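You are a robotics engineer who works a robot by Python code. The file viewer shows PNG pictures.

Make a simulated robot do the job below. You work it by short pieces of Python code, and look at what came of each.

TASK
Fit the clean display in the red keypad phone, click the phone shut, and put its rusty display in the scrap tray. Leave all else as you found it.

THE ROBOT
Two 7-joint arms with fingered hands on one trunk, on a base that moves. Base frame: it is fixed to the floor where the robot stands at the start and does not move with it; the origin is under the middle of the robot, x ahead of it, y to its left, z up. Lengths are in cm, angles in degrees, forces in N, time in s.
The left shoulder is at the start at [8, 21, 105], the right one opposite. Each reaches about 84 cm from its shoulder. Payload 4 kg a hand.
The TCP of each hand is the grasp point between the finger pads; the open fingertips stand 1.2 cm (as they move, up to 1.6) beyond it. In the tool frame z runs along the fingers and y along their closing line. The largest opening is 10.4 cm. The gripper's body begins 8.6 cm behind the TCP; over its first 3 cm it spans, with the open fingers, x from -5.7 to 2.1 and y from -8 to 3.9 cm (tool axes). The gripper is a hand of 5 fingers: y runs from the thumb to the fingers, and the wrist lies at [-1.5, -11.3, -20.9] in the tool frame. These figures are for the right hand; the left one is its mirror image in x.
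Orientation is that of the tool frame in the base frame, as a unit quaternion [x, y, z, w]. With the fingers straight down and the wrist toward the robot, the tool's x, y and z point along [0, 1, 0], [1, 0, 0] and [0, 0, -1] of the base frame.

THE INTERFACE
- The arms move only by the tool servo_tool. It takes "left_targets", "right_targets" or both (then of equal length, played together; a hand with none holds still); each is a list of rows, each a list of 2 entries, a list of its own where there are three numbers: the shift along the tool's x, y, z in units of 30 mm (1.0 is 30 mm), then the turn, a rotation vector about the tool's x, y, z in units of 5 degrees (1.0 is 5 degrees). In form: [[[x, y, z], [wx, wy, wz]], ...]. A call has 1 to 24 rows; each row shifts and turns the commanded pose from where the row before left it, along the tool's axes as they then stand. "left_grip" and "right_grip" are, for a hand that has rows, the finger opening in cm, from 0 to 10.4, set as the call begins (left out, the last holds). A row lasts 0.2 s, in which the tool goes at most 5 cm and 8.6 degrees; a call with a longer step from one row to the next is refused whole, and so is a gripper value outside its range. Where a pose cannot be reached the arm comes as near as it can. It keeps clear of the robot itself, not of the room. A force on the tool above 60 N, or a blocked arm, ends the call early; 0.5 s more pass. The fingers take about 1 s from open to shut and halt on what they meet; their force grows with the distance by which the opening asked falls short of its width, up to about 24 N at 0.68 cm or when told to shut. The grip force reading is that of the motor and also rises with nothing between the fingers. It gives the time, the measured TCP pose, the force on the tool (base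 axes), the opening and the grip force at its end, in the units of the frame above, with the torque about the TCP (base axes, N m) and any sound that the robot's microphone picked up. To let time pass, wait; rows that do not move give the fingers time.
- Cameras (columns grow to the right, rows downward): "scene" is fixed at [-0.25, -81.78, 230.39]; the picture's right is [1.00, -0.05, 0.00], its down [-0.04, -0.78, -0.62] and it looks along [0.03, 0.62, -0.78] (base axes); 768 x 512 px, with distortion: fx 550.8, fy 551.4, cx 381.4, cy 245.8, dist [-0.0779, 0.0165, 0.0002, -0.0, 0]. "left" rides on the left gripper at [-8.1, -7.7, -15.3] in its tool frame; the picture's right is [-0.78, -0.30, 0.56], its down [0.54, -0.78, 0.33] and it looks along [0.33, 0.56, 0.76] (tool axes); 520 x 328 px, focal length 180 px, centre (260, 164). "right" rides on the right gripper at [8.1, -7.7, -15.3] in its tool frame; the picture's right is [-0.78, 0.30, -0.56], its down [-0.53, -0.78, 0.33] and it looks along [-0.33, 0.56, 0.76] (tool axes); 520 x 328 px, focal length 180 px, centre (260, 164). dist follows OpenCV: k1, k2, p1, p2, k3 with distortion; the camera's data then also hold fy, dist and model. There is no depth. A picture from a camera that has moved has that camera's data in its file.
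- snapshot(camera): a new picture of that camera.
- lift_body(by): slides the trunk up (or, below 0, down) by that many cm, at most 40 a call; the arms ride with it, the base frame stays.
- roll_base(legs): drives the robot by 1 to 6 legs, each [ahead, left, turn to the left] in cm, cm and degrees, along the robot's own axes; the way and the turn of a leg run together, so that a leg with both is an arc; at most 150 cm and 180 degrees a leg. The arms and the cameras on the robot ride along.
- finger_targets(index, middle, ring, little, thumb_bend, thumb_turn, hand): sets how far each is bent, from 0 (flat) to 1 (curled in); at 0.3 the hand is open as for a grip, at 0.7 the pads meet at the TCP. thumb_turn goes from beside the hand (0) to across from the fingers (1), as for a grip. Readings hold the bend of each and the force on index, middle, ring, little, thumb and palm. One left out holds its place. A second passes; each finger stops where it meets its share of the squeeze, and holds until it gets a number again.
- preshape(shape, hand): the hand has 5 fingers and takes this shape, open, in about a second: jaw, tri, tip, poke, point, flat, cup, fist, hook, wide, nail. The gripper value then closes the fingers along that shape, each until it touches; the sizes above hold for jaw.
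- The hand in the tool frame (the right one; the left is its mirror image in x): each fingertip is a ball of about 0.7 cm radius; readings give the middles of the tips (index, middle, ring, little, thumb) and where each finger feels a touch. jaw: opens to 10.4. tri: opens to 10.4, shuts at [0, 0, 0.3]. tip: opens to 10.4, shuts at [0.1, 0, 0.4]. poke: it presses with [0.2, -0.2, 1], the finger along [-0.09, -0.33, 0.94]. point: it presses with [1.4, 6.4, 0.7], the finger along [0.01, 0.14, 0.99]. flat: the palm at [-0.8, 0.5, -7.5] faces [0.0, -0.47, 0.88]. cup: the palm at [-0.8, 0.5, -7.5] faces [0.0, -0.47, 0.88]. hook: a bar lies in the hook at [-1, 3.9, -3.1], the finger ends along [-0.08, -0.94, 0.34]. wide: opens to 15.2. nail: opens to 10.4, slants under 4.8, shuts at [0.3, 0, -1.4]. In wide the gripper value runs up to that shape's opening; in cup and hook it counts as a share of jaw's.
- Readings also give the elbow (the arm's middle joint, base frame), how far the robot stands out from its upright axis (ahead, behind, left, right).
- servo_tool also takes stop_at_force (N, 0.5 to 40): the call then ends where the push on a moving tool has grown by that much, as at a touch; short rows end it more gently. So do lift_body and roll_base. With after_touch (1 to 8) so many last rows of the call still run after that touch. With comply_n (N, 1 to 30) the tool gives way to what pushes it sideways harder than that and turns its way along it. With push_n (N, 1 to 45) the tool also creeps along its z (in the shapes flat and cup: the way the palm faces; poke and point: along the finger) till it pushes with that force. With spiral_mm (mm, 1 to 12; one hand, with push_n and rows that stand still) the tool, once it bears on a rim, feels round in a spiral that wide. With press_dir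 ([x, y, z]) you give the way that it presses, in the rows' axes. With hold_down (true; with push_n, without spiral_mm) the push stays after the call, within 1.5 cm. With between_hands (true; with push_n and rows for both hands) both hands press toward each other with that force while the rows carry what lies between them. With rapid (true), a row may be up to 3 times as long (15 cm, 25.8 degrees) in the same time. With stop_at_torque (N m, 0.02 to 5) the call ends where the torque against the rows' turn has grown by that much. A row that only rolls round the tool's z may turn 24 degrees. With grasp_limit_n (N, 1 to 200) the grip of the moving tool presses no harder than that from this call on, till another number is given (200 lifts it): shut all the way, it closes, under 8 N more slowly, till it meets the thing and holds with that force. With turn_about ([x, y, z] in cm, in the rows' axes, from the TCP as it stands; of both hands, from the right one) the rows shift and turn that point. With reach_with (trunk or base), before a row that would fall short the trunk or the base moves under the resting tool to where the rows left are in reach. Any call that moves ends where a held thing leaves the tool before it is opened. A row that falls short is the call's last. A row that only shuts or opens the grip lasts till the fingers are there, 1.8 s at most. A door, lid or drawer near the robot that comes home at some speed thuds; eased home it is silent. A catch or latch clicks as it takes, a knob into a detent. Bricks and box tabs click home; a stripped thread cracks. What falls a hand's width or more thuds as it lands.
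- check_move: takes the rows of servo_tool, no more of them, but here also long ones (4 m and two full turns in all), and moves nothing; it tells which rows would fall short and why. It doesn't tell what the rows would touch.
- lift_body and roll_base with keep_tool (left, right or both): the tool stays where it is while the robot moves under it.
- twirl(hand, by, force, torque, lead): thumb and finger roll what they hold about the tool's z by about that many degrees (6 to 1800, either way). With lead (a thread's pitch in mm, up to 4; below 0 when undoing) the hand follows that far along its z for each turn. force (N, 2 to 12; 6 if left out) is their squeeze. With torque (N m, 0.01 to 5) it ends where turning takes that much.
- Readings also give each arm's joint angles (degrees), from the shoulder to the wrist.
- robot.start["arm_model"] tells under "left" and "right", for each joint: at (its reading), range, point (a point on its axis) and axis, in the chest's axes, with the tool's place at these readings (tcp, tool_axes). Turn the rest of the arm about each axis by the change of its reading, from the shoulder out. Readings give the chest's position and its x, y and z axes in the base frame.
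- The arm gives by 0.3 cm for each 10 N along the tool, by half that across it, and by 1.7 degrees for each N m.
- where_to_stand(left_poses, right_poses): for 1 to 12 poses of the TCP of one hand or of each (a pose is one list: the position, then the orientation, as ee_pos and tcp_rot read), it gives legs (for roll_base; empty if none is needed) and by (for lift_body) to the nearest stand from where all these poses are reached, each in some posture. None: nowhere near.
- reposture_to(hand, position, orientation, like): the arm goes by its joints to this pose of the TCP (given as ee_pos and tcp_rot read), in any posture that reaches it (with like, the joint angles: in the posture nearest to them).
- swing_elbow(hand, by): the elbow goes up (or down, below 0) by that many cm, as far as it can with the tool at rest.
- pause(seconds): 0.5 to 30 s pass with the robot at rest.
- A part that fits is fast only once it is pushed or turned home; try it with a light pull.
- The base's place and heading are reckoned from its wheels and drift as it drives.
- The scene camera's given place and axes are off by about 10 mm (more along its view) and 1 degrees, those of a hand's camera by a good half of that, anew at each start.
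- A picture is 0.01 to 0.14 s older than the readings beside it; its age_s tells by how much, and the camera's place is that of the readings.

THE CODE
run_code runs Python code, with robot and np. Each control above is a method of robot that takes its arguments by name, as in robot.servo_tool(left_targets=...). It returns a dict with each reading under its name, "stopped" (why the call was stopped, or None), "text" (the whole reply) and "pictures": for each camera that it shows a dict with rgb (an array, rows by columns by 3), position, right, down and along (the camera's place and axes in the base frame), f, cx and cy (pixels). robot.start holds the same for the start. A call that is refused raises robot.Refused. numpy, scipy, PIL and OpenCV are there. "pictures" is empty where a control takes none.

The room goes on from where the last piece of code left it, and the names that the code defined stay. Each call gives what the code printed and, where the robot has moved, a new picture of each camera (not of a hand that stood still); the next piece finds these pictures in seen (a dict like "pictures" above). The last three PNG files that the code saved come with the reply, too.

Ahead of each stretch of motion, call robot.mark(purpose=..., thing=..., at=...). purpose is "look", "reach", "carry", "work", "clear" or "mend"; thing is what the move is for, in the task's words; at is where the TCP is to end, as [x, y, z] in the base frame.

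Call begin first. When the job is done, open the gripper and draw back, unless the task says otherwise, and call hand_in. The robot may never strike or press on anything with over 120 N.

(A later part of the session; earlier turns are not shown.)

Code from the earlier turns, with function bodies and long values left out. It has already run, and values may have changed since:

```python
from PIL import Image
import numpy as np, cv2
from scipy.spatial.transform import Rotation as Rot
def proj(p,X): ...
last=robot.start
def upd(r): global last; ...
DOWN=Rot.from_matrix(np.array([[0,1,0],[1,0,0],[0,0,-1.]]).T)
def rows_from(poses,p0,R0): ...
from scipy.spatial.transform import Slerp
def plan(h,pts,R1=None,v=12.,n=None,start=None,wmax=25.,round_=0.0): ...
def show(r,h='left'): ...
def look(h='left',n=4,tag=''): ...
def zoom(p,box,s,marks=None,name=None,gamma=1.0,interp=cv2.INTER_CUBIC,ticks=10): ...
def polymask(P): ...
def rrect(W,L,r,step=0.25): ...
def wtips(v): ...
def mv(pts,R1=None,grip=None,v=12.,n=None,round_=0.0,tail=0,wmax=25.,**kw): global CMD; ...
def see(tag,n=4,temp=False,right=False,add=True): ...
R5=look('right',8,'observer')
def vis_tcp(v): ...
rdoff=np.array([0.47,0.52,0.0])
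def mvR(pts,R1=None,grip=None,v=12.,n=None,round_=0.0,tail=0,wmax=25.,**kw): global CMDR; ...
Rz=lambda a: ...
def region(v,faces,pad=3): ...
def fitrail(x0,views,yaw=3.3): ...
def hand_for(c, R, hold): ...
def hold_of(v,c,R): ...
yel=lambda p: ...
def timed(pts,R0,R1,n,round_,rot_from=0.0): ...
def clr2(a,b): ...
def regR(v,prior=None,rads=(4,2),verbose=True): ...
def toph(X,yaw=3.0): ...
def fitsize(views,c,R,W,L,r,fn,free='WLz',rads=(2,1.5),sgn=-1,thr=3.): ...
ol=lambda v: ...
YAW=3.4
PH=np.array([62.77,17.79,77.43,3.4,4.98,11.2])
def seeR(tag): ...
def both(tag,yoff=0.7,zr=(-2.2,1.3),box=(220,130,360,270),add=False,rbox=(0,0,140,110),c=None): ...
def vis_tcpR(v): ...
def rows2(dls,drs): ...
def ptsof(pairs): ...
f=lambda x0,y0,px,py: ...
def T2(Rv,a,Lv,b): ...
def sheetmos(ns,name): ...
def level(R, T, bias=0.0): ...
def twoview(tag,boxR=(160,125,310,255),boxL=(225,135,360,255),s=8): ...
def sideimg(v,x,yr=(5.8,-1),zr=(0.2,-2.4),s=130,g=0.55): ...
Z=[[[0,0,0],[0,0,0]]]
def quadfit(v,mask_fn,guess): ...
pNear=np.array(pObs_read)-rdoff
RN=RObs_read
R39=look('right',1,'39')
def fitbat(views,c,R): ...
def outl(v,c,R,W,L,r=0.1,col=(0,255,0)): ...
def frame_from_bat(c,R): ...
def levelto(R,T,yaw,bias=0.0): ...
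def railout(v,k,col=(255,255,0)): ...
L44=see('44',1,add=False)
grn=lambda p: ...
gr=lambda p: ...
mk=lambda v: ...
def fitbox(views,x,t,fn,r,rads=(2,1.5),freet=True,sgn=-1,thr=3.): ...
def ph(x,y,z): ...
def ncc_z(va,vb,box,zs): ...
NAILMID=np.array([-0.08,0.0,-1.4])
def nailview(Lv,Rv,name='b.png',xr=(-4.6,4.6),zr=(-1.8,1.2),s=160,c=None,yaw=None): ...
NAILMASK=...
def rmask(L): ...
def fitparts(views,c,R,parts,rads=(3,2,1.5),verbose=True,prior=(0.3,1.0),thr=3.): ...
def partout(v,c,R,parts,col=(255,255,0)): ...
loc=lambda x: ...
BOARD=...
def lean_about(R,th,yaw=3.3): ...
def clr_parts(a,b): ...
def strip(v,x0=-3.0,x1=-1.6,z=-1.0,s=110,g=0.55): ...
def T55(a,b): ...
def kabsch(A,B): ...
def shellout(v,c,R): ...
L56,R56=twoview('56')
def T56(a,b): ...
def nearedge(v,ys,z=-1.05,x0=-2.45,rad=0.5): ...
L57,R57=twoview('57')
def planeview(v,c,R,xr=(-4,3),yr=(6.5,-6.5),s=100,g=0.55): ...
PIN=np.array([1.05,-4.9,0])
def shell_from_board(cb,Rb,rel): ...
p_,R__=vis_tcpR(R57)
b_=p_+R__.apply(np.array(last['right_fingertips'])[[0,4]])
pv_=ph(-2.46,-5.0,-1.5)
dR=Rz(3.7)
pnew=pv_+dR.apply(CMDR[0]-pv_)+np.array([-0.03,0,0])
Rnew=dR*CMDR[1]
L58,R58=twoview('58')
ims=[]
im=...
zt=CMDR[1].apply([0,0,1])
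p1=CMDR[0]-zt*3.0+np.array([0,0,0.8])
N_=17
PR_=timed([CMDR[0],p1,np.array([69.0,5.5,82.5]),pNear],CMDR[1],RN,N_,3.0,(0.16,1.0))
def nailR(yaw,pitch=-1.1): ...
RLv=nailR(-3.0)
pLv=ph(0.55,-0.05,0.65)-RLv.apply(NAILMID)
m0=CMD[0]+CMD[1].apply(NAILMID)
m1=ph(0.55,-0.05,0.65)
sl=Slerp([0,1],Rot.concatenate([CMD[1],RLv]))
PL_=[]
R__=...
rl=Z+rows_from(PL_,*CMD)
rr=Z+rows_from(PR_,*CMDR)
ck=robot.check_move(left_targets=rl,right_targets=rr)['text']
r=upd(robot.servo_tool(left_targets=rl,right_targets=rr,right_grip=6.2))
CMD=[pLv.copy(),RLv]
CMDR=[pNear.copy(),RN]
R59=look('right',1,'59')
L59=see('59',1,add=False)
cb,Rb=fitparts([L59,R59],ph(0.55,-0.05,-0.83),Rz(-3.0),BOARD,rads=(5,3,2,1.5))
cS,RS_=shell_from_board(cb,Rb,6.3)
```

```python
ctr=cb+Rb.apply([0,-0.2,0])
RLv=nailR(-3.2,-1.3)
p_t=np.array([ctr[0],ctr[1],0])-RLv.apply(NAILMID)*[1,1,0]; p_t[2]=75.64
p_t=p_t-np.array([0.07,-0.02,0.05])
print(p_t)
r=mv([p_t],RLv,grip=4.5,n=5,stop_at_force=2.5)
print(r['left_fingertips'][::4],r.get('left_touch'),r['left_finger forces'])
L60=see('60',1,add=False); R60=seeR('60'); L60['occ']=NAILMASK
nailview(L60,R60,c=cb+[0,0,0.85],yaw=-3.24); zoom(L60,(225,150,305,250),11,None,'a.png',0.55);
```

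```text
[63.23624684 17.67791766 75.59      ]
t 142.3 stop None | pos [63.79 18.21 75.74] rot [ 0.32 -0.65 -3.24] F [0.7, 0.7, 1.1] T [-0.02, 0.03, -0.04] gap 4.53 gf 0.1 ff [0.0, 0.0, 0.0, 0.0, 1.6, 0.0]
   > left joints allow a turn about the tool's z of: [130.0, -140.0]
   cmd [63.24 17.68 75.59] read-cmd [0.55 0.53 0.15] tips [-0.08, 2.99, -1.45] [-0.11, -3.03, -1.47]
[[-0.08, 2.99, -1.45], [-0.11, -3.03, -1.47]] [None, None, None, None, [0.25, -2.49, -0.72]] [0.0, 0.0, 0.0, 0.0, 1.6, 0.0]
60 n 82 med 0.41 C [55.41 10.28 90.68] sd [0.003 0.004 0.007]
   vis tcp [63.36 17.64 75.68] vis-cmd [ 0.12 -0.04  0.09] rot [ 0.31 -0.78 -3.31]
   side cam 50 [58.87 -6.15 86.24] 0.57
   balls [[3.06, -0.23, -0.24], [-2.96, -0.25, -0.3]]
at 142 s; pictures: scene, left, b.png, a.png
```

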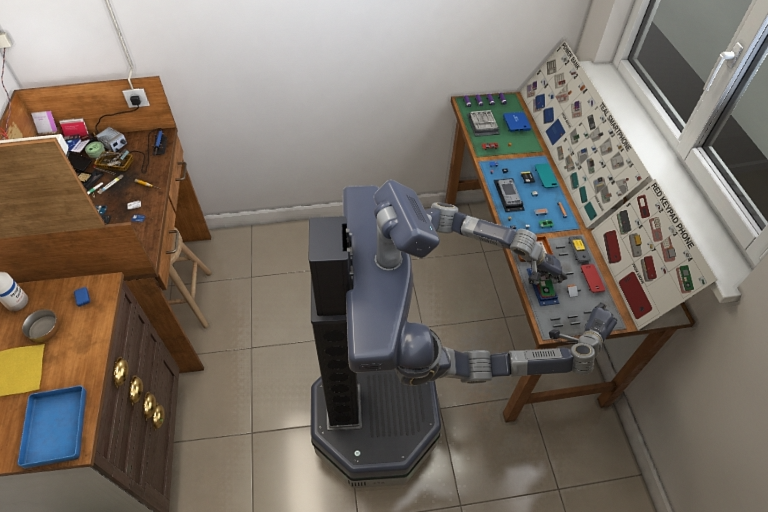

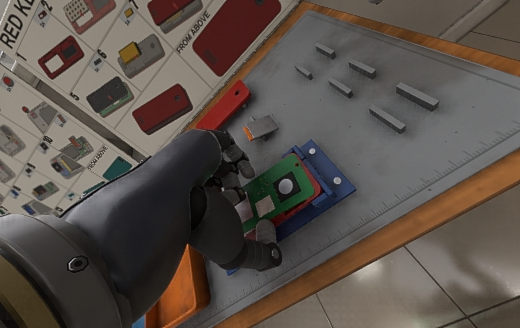

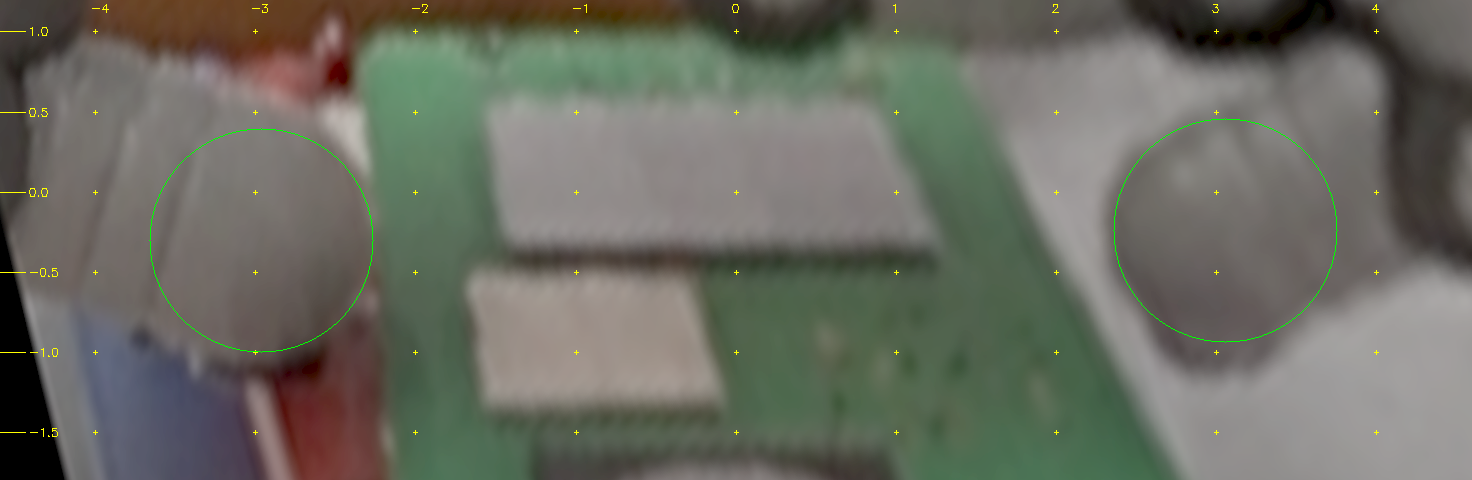

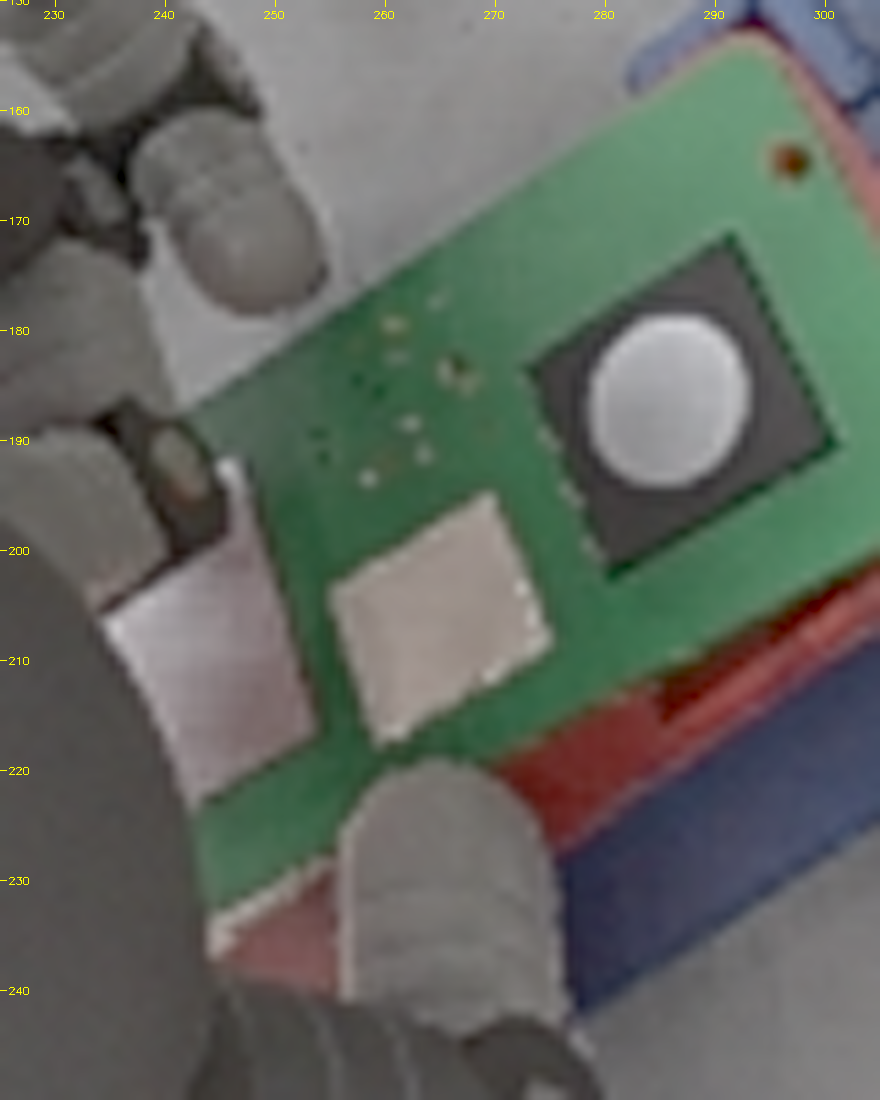

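```python
robot.mark(purpose='carry', thing='green board', at=list(map(float,np.round(np.array(last['left_ee_pos'])+[0,0,1.2],1))))
r=mv([CMD[0]+np.array([-0.05,0,-0.04])],n=1,grip=0,tail=2,grasp_limit_n=5)
print(r['left_fingertips'][::4],r.get('left_touch'),r['left_finger forces'])
if 3.7<r['left_finger_gap']<4.3 and r['left_finger forces'][0]>2.5 and r['left_finger forces'][4]>2.5:
    r=mv([CMD[0]+np.array([0,0,1.3])],n=5)
    print(r['left_fingertips'][::4],r.get('left_touch'),[l for l in r['text'].split('\n') if 'heard' in l])
L61=see('61',1,add=False); R61=seeR('61'); L61['occ']=NAILMASK
zoom(L61,(225,135,345,255),9,None,'a.png',0.55); zoom(R61,(0,0,150,120),8,None,'b.png',0.6);
```

```text
t 143.8 stop None | pos [63.81 18.16 75.72] rot [ 0.32 -1.13 -3.24] F [2.1, 0.6, 2.2] T [-0.01, 0.01, 0.0] gap 4.12 gf 4.6 ff [4.8, 0.1, 0.1, 0.0, 3.4, 0.0]
   > left joints allow a turn about the tool's z of: [130.0, -140.0]
   cmd [63.19 17.68 75.55] read-cmd [0.62 0.48 0.17] tips [-0.11, 2.64, -1.43] [-0.06, -2.85, -1.53]
[[-0.11, 2.64, -1.43], [-0.06, -2.85, -1.53]] [[0.13, 2.33, -0.74], None, None, None, [0.14, -2.16, -0.72]] [4.8, 0.1, 0.1, 0.0, 3.4, 0.0]
t 145.0 stop stopped in row 4 (left hand): the held thing left the tool; the commanded pose is now the measured one | pos [63.71 18.35 76.1 ] rot [ 0.32 -1.13 -3.24] F [0.0, 1.5, -0.1] T [-0.02, 0.01, -0.01] gap 2.69 gf 0.1 ff [0.1, 0.0, 0.0, 0.0, 0.0, 0.0]
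   > left joints allow a turn about the tool's z of: [130.0, -140.0]
   > stopped in row 4 (left hand): the held thing left the tool; the commanded pose is now the measured one
   cmd [63.19 17.68 76.85] read-cmd [ 0.52  0.67 -0.75] tips [-0.27, 1.88, -1.44] [-0.24, -2.26, -1.54]
[[-0.27, 1.88, -1.44], [-0.24, -2.26, -1.54]] None []
61 n 83 med 0.36 C [55.17 10.39 91.02] sd [0.003 0.004 0.007]
   vis tcp [63.21 17.73 76.06] vis-cmd [ 0.02  0.05 -0.79] rot [ 0.26 -1.11 -3.31]
   side cam 50 [58.9  -6.08 86.23] 0.51
at 146 s; pictures: scene, left, a.png, b.png
```

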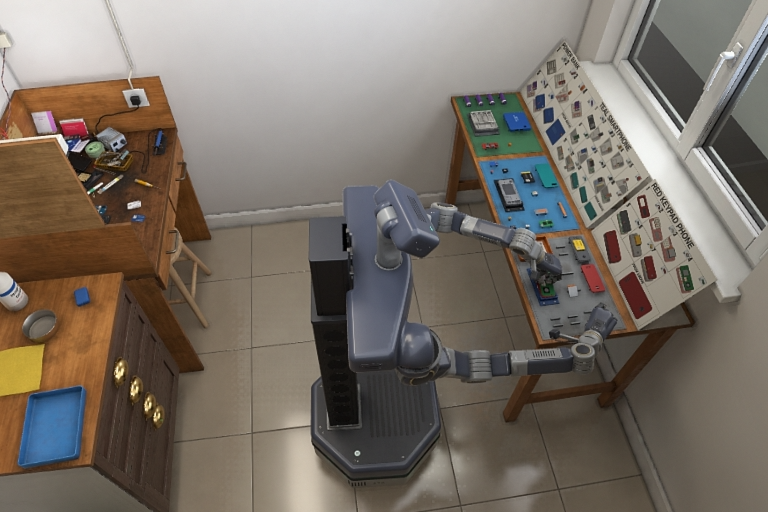

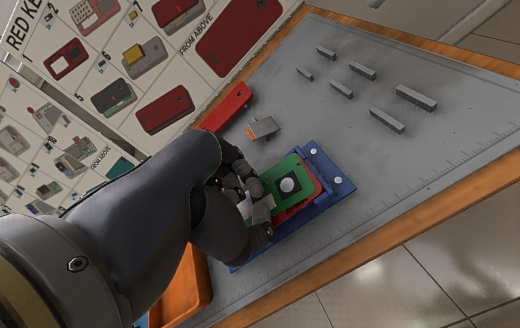

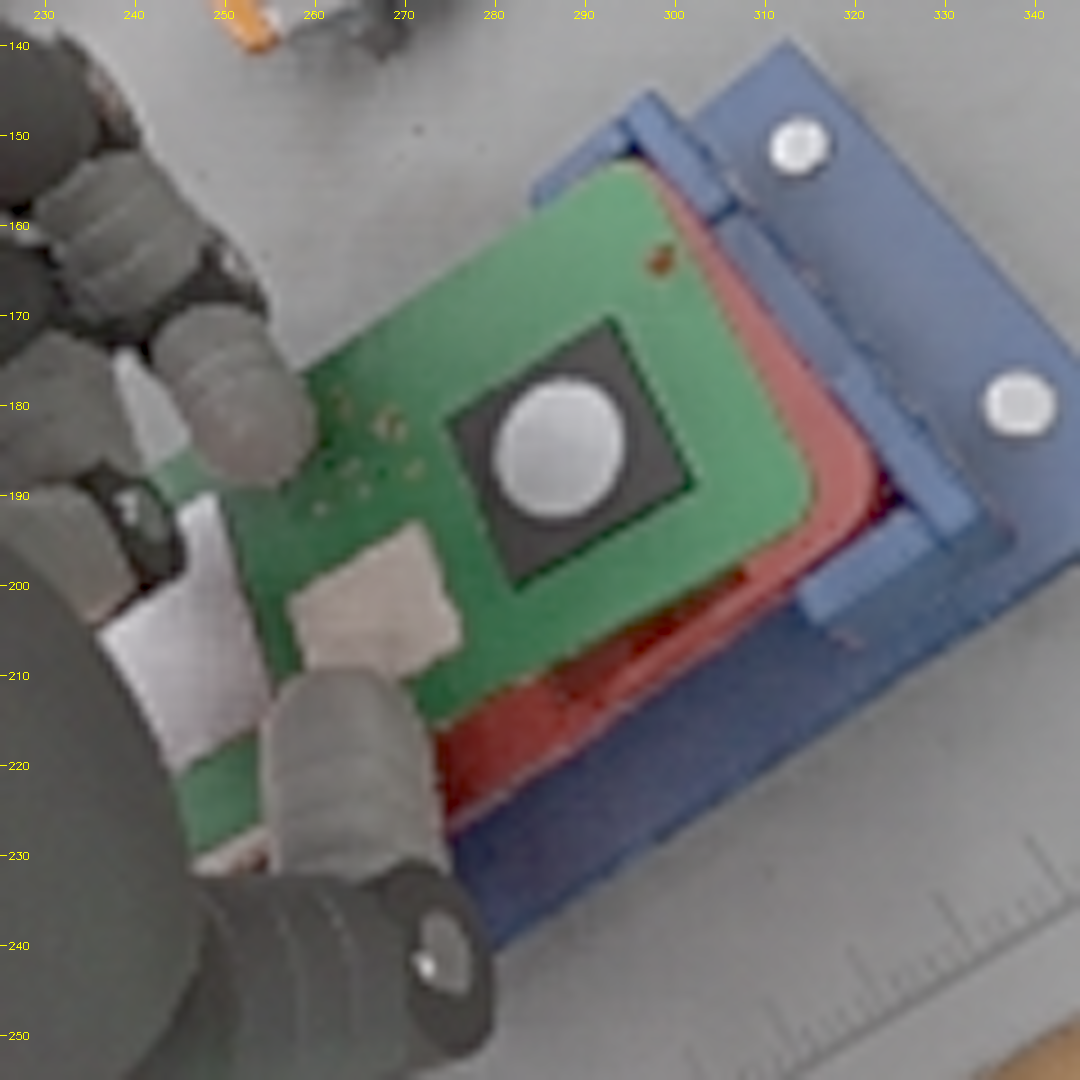

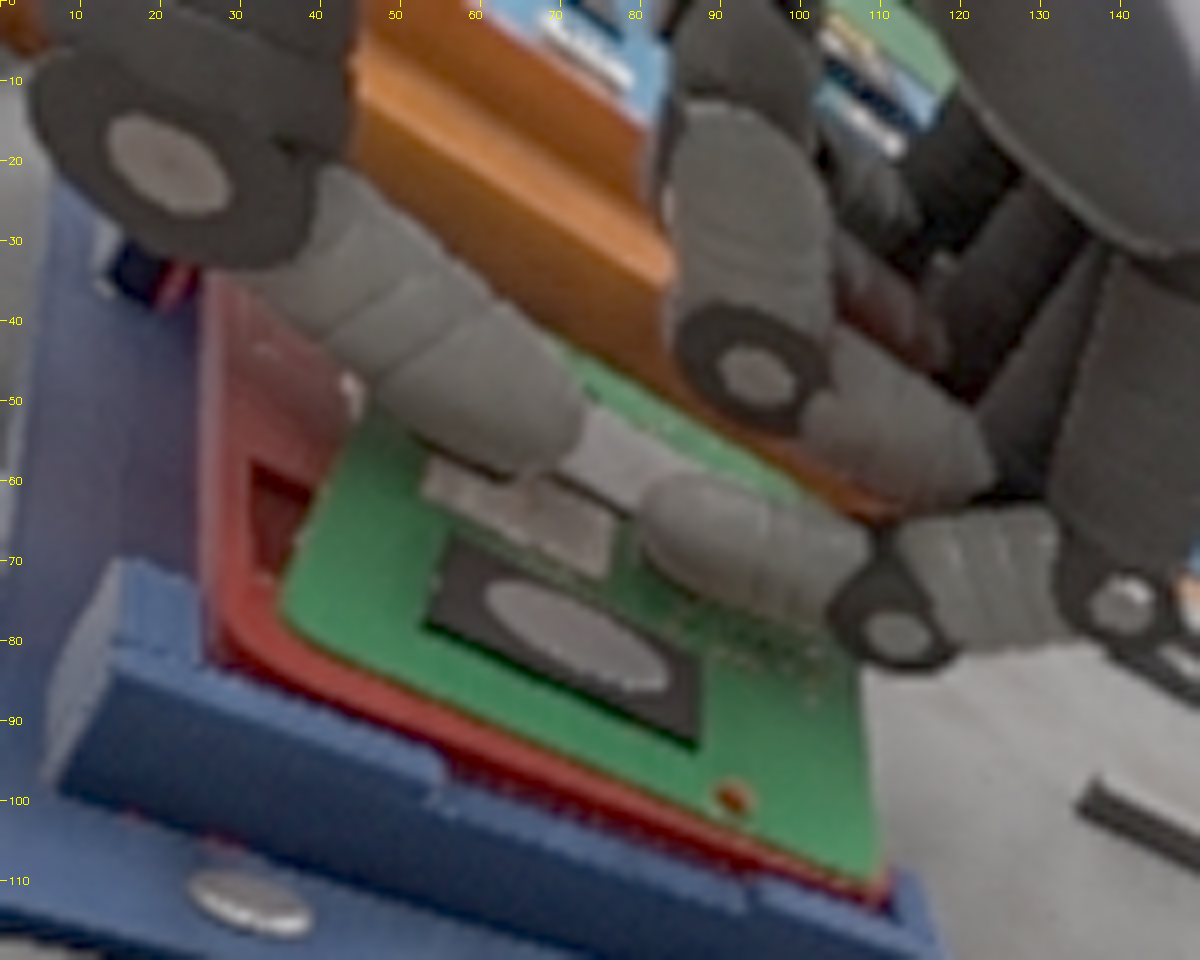

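```python
CMD[0]=np.array([63.21,17.73,76.06])-np.array([0.05,0.0,0.06])
L61['occ']=NAILMASK|(polymask([(240,165),(262,168),(262,190),(243,190)])>0)|(polymask([(252,208),(274,208),(280,240),(252,240)])>0)
R61['occ']=polymask([(0,0),(45,0),(74,48),(72,58),(62,62),(40,45),(0,25)])>0; R61['occ']|=polymask([(78,0),(150,0),(150,86),(105,86),(78,72)])>0
cb,Rb=fitparts([L61,R61],cb+np.array([0.15,0,0]),Rz(-5),BOARD,rads=(5,3,2,1.5))
zoom(L61,(225,135,345,255),9,partout(L61,cb,Rb,BOARD),'a.png',0.55); zoom(R61,(0,0,150,120),8,partout(R61,cb,Rb,BOARD),'b.png',0.6)
for nm,pl in [('near 0',[-2.22,0,0]),('far 0',[2.22,0,0]),('hole-y',[1.05,-4.9,0])]: print(nm,toph(cb+Rb.apply(pl),YAW))
```

```text
parts [63.39 17.78 76.54] ph [ 0.62 -0.04 -0.89] yaw/tilt/roll [-3.69 -0.3  -0.85] med 0.11 318
near 0 [-1.58  0.23 -0.93]
far 0 [ 2.82 -0.32 -0.86]
hole-y [ 1.06 -5.04 -0.85]
at 146 s; pictures: a.png, b.png
```

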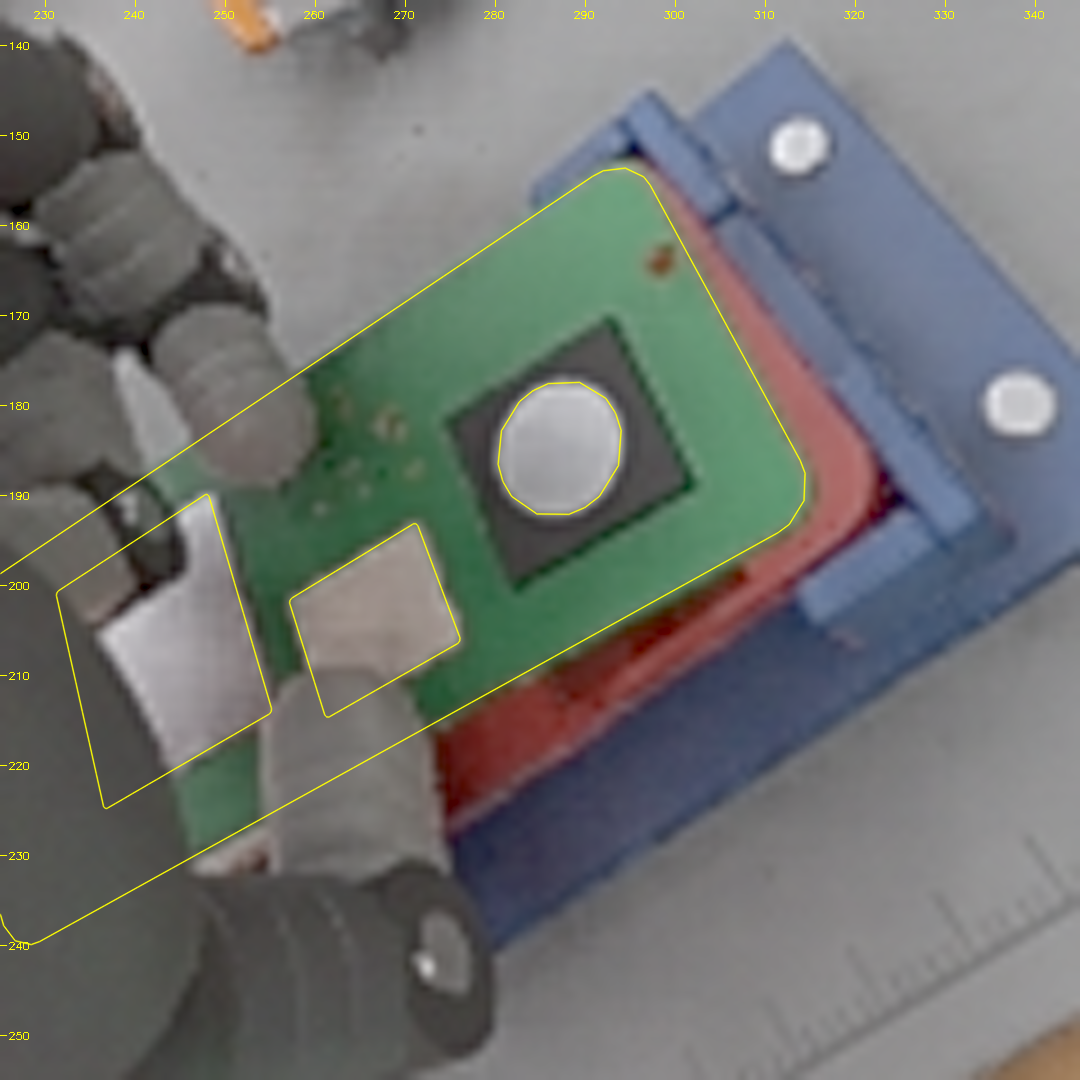

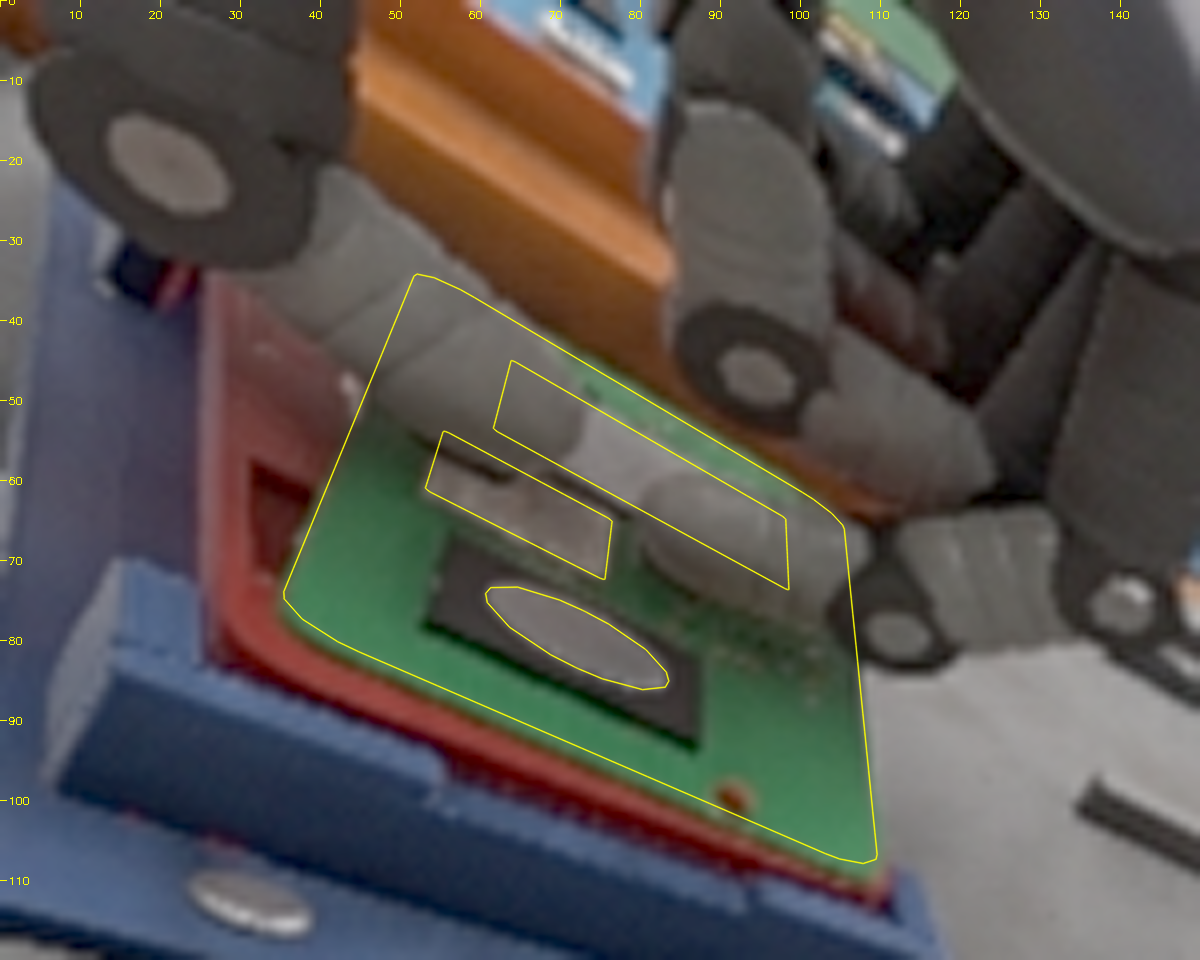

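```python
robot.mark(purpose='mend', thing='green board (pinch anew)', at=list(map(float,np.round(np.r_[cb[:2],75.6]+rdoff,1))))
ctr=cb+Rb.apply([0,-0.2,0])
# present vis rotation is (0.26,-1.11,-3.31); want (0,+1.1,-3.7)
Rv=vis_tcp(L61)[1]; Rwant=nailR(-3.7,1.1); RLv=Rwant*Rv.inv()*CMD[1]
p_t=np.array([ctr[0],ctr[1],0])-Rwant.apply(NAILMID)*[1,1,0]; p_t[2]=75.6
p_t=p_t-np.array([0.05,0.0,0.06])-np.array([0,0,0.1])
rows=Z+plan('left',[p_t],RLv,n=4,start=tuple(CMD))
r=upd(robot.servo_tool(left_targets=rows,left_grip=4.55)); CMD=[p_t.copy(),RLv]; show(r)
print(r['left_fingertips'][::4],r.get('left_touch'),r['left_finger forces'])
L62=see('62',1,add=False); R62=seeR('62'); L62['occ']=NAILMASK
nailview(L62,R62,c=np.r_[cb[:2],PH[2]],yaw=-3.7); zoom(L62,(225,150,305,250),11,None,'a.png',0.55);
```

```text
t 147.9 stop None | pos [63.77 18.14 75.64] rot [ 0.24  1.22 -3.81] F [-0.8, -0.5, 2.3] T [0.03, 0.06, 0.03] gap 4.53 gf 0.0 ff [0.2, 0.0, 0.0, 0.0, 2.9, 0.0]
   > left joints allow a turn about the tool's z of: [120.0, -140.0]
[[-0.1, 3.0, -1.39], [-0.08, -3.03, -1.53]] [None, None, None, None, [0.17, -2.52, -0.6]] [0.2, 0.0, 0.0, 0.0, 2.9, 0.0]
62 n 75 med 0.42 C [55.84 10.31 90.91] sd [0.003 0.004 0.008]
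   vis tcp [63.29 17.58 75.61] vis-cmd [-0.01 -0.09  0.17] rot [ 0.15  1.35 -3.8 ]
   side cam 49 [58.89 -6.1  86.22] 0.55
   balls [[2.95, -0.32, -0.5], [-3.08, -0.29, -0.22]]
at 148 s; pictures: scene, left, b.png, a.png
```

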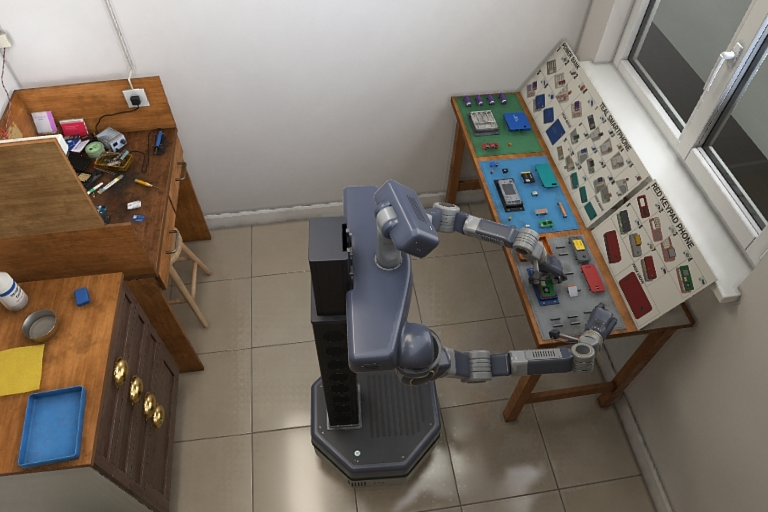

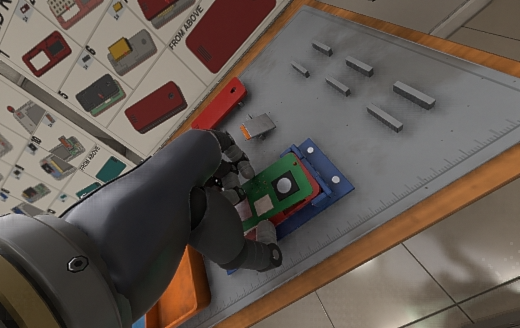

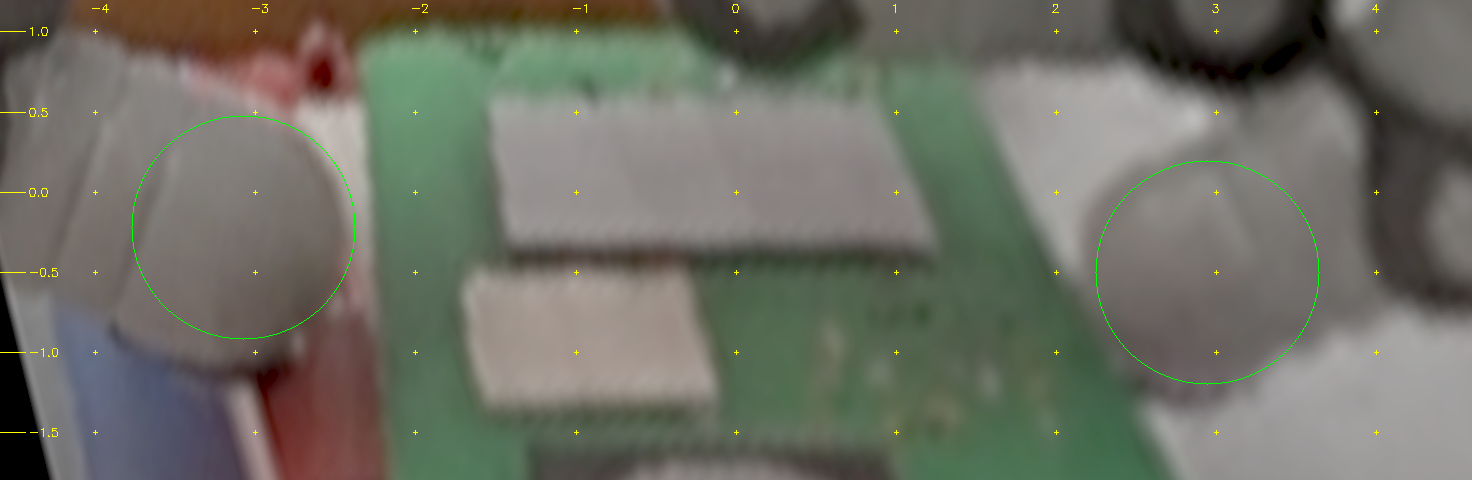

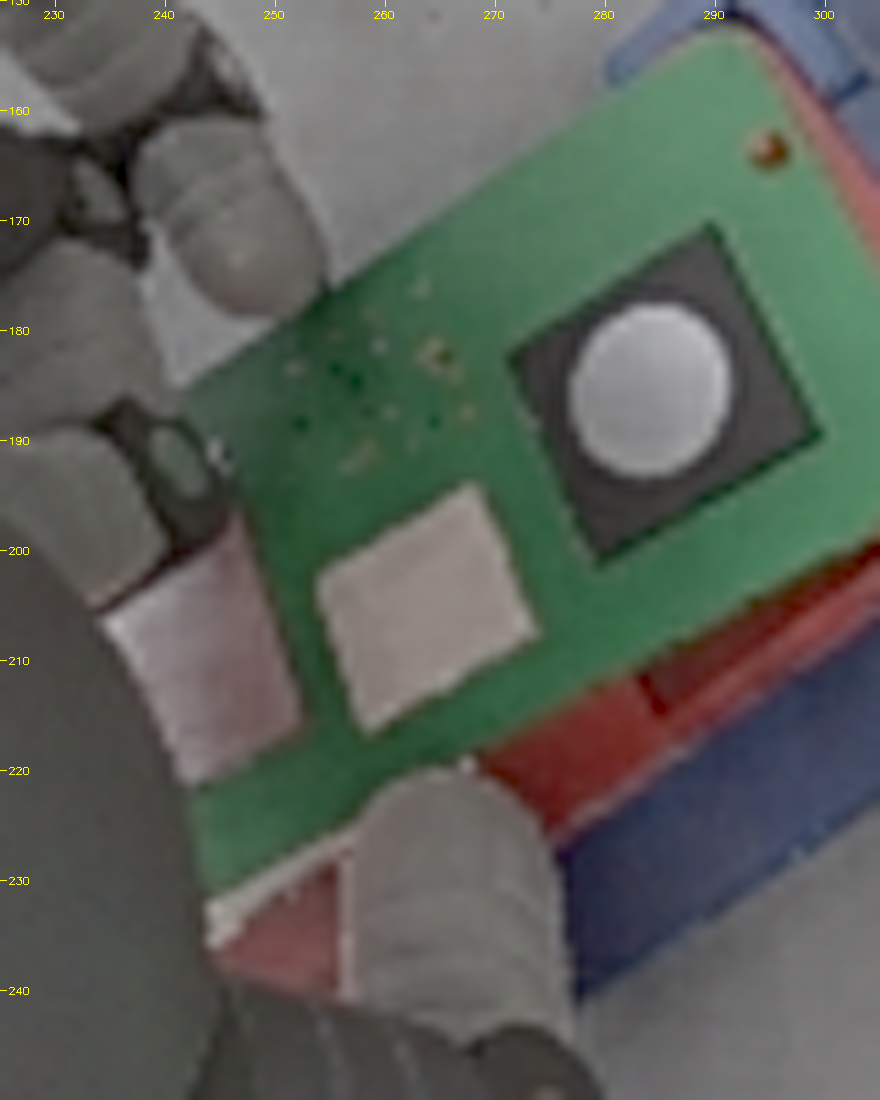

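```python
r=mv([CMD[0]+np.array([0.04,0.06,0.03])],n=1,grip=0,tail=3,grasp_limit_n=7)
print(r['left_fingertips'][::4],r.get('left_touch'),r['left_finger forces'])
L63=see('63',1,add=False); R63=seeR('63'); L63['occ']=NAILMASK
cb,Rb=fitparts([L63,R63],cb,Rb,BOARD)
p_,R__=vis_tcp(L63); print('touch in board',[Rb.inv().apply(p_+R__.apply(t)-cb).round(2) for t in r['left_touch'] if t is not None],'balls',Rb.inv().apply(wtips(L63)[[0,4]]-cb).round(2).tolist())
nailview(L63,R63,c=np.r_[cb[:2],PH[2]],yaw=-3.7); zoom(L63,(225,150,305,250),11,None,'a.png',0.55);
```

```text
t 149.7 stop None | pos [63.95 18.36 75.66] rot [ 0.24  1.22 -3.73] F [0.1, 1.4, 2.9] T [-0.02, 0.0, 0.05] gap 4.05 gf 7.2 ff [6.7, 0.1, 0.0, 0.0, 7.0, 0.0]
   > left joints allow a turn about the tool's z of: [120.0, -130.0]
   cmd [63.35 17.73 75.47] read-cmd [0.6  0.63 0.19] tips [-0.26, 2.7, -1.45] [-0.14, -2.82, -1.49]
[[-0.26, 2.7, -1.45], [-0.14, -2.82, -1.49]] [[0.1, 2.35, -0.77], None, None, None, [0.26, -2.27, -0.67]] [6.7, 0.1, 0.0, 0.0, 7.0, 0.0]
63 n 75 med 0.45 C [56.01 10.43 90.89] sd [0.003 0.004 0.007]
   vis tcp [63.45 17.72 75.59] vis-cmd [ 0.11 -0.    0.12] rot [ 0.2   1.32 -3.69]
   side cam 50 [58.89 -6.09 86.23] 0.61
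   parts [63.31 17.9  76.56] ph [ 0.55  0.08 -0.87] yaw/tilt/roll [-3.43  0.07 -0.82] med 0.19 437
touch in board [array([ 2.52, -0.08, -0.29]), array([-2.1 ,  0.1 , -0.21])] balls [[2.89, -0.44, 0.38], [-2.62, -0.3, 0.63]]
   balls [[2.89, -0.43, -0.45], [-2.63, -0.31, -0.28]]
at 150 s; pictures: scene, left, b.png, a.png
```

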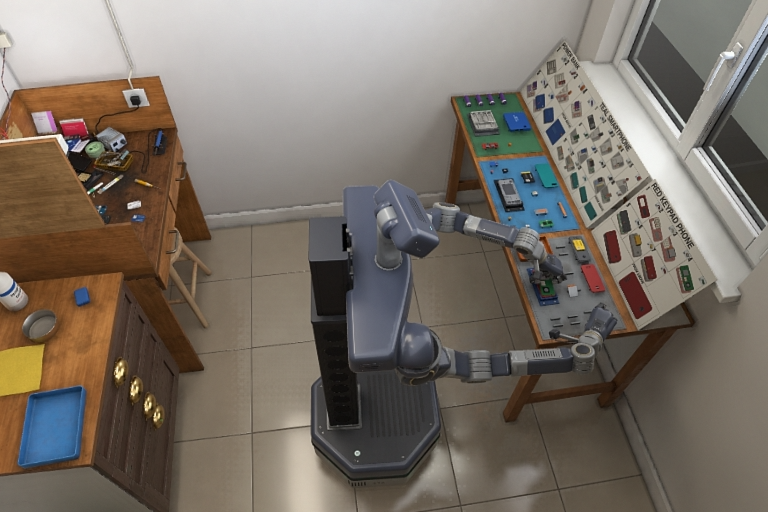

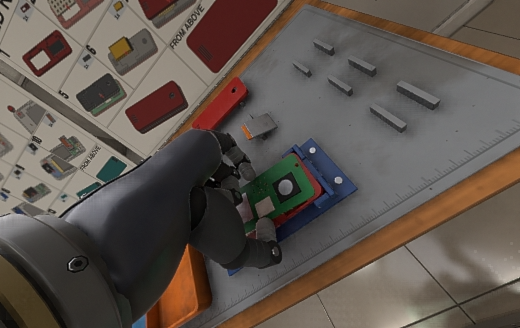

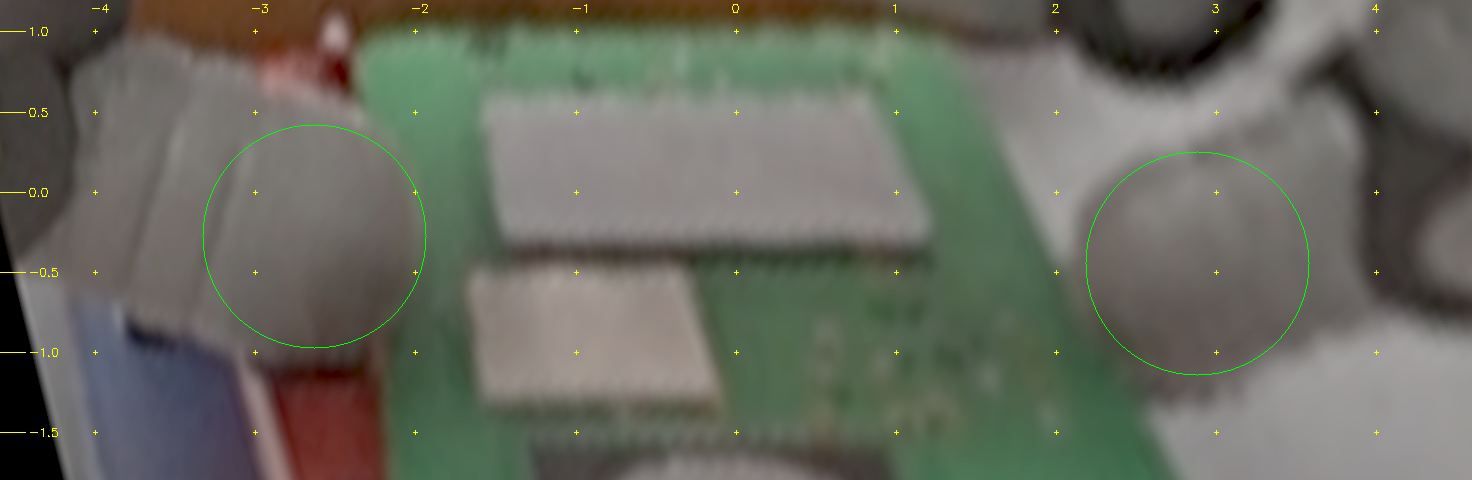

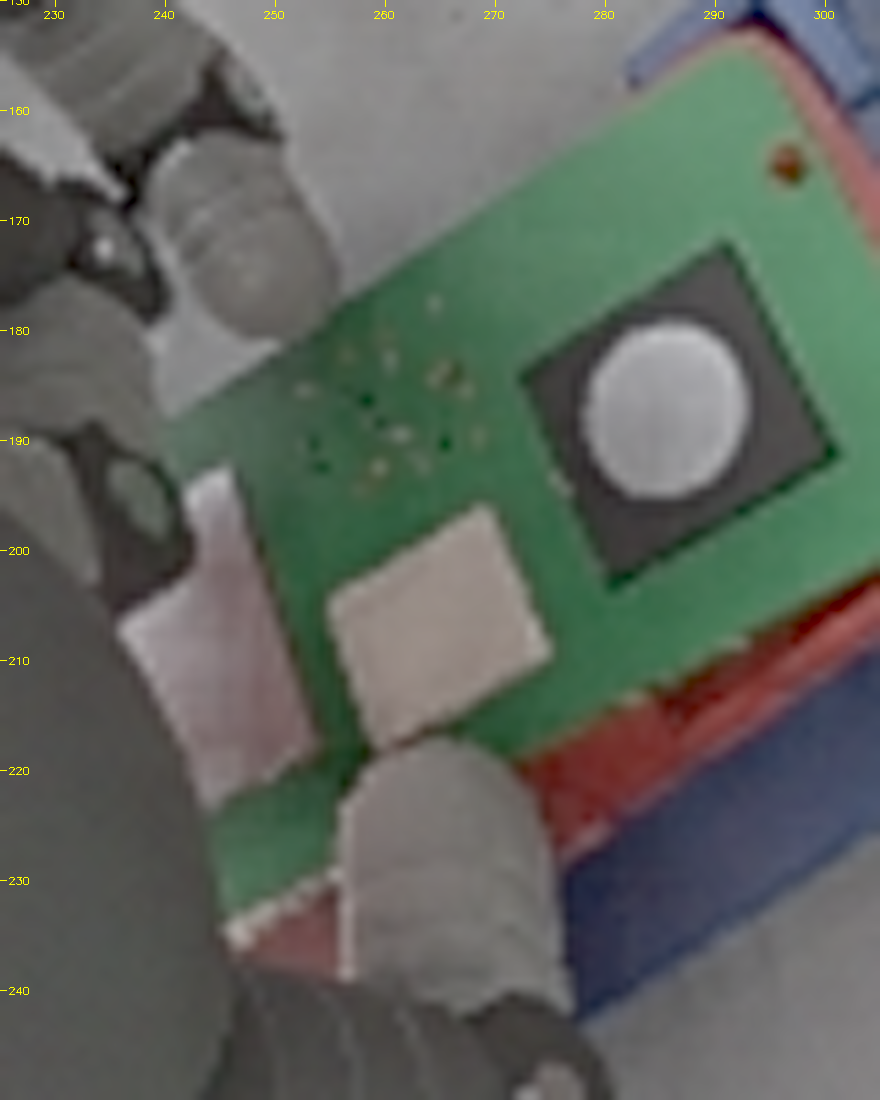

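```python
robot.mark(purpose='carry', thing='green board', at=list(map(float,np.round(np.array(last['left_ee_pos'])+[0,0,1.2],1))))
r=mv([CMD[0]+np.array([0,0,1.3])],n=5)
print(r['left_fingertips'][::4],r.get('left_touch'),[l for l in r['text'].split('\n') if 'heard' in l])
L64=see('64',1,add=False); R64=seeR('64'); L64['occ']=NAILMASK
zoom(L64,(225,135,345,255),9,None,'a.png',0.55); zoom(R64,(0,0,150,120),8,None,'b.png',0.6);
```

```text
t 150.8 stop None | pos [63.8  18.21 76.88] rot [ 0.24  1.22 -3.73] F [0.3, -0.3, -0.3] T [0.0, 0.01, -0.04] gap 4.03 gf 7.0 ff [6.1, 0.0, 0.1, 0.0, 5.7, 0.1]
   > left joints allow a turn about the tool's z of: [120.0, -130.0]
   cmd [63.35 17.73 76.77] read-cmd [0.45 0.48 0.11] tips [-0.26, 2.7, -1.45] [-0.09, -3.0, -1.38]
[[-0.26, 2.7, -1.45], [-0.09, -3.0, -1.38]] [[0.23, 2.23, -0.78], None, None, None, [0.21, -2.3, -0.65]] []
64 n 82 med 0.37 C [55.96 10.35 92.08] sd [0.003 0.004 0.007]
   vis tcp [63.42 17.65 76.8 ] vis-cmd [ 0.07 -0.07  0.03] rot [ 0.23  1.29 -3.7 ]
   side cam 51 [58.9  -6.09 86.23] 0.53
at 151 s; pictures: scene, left, a.png, b.png
```

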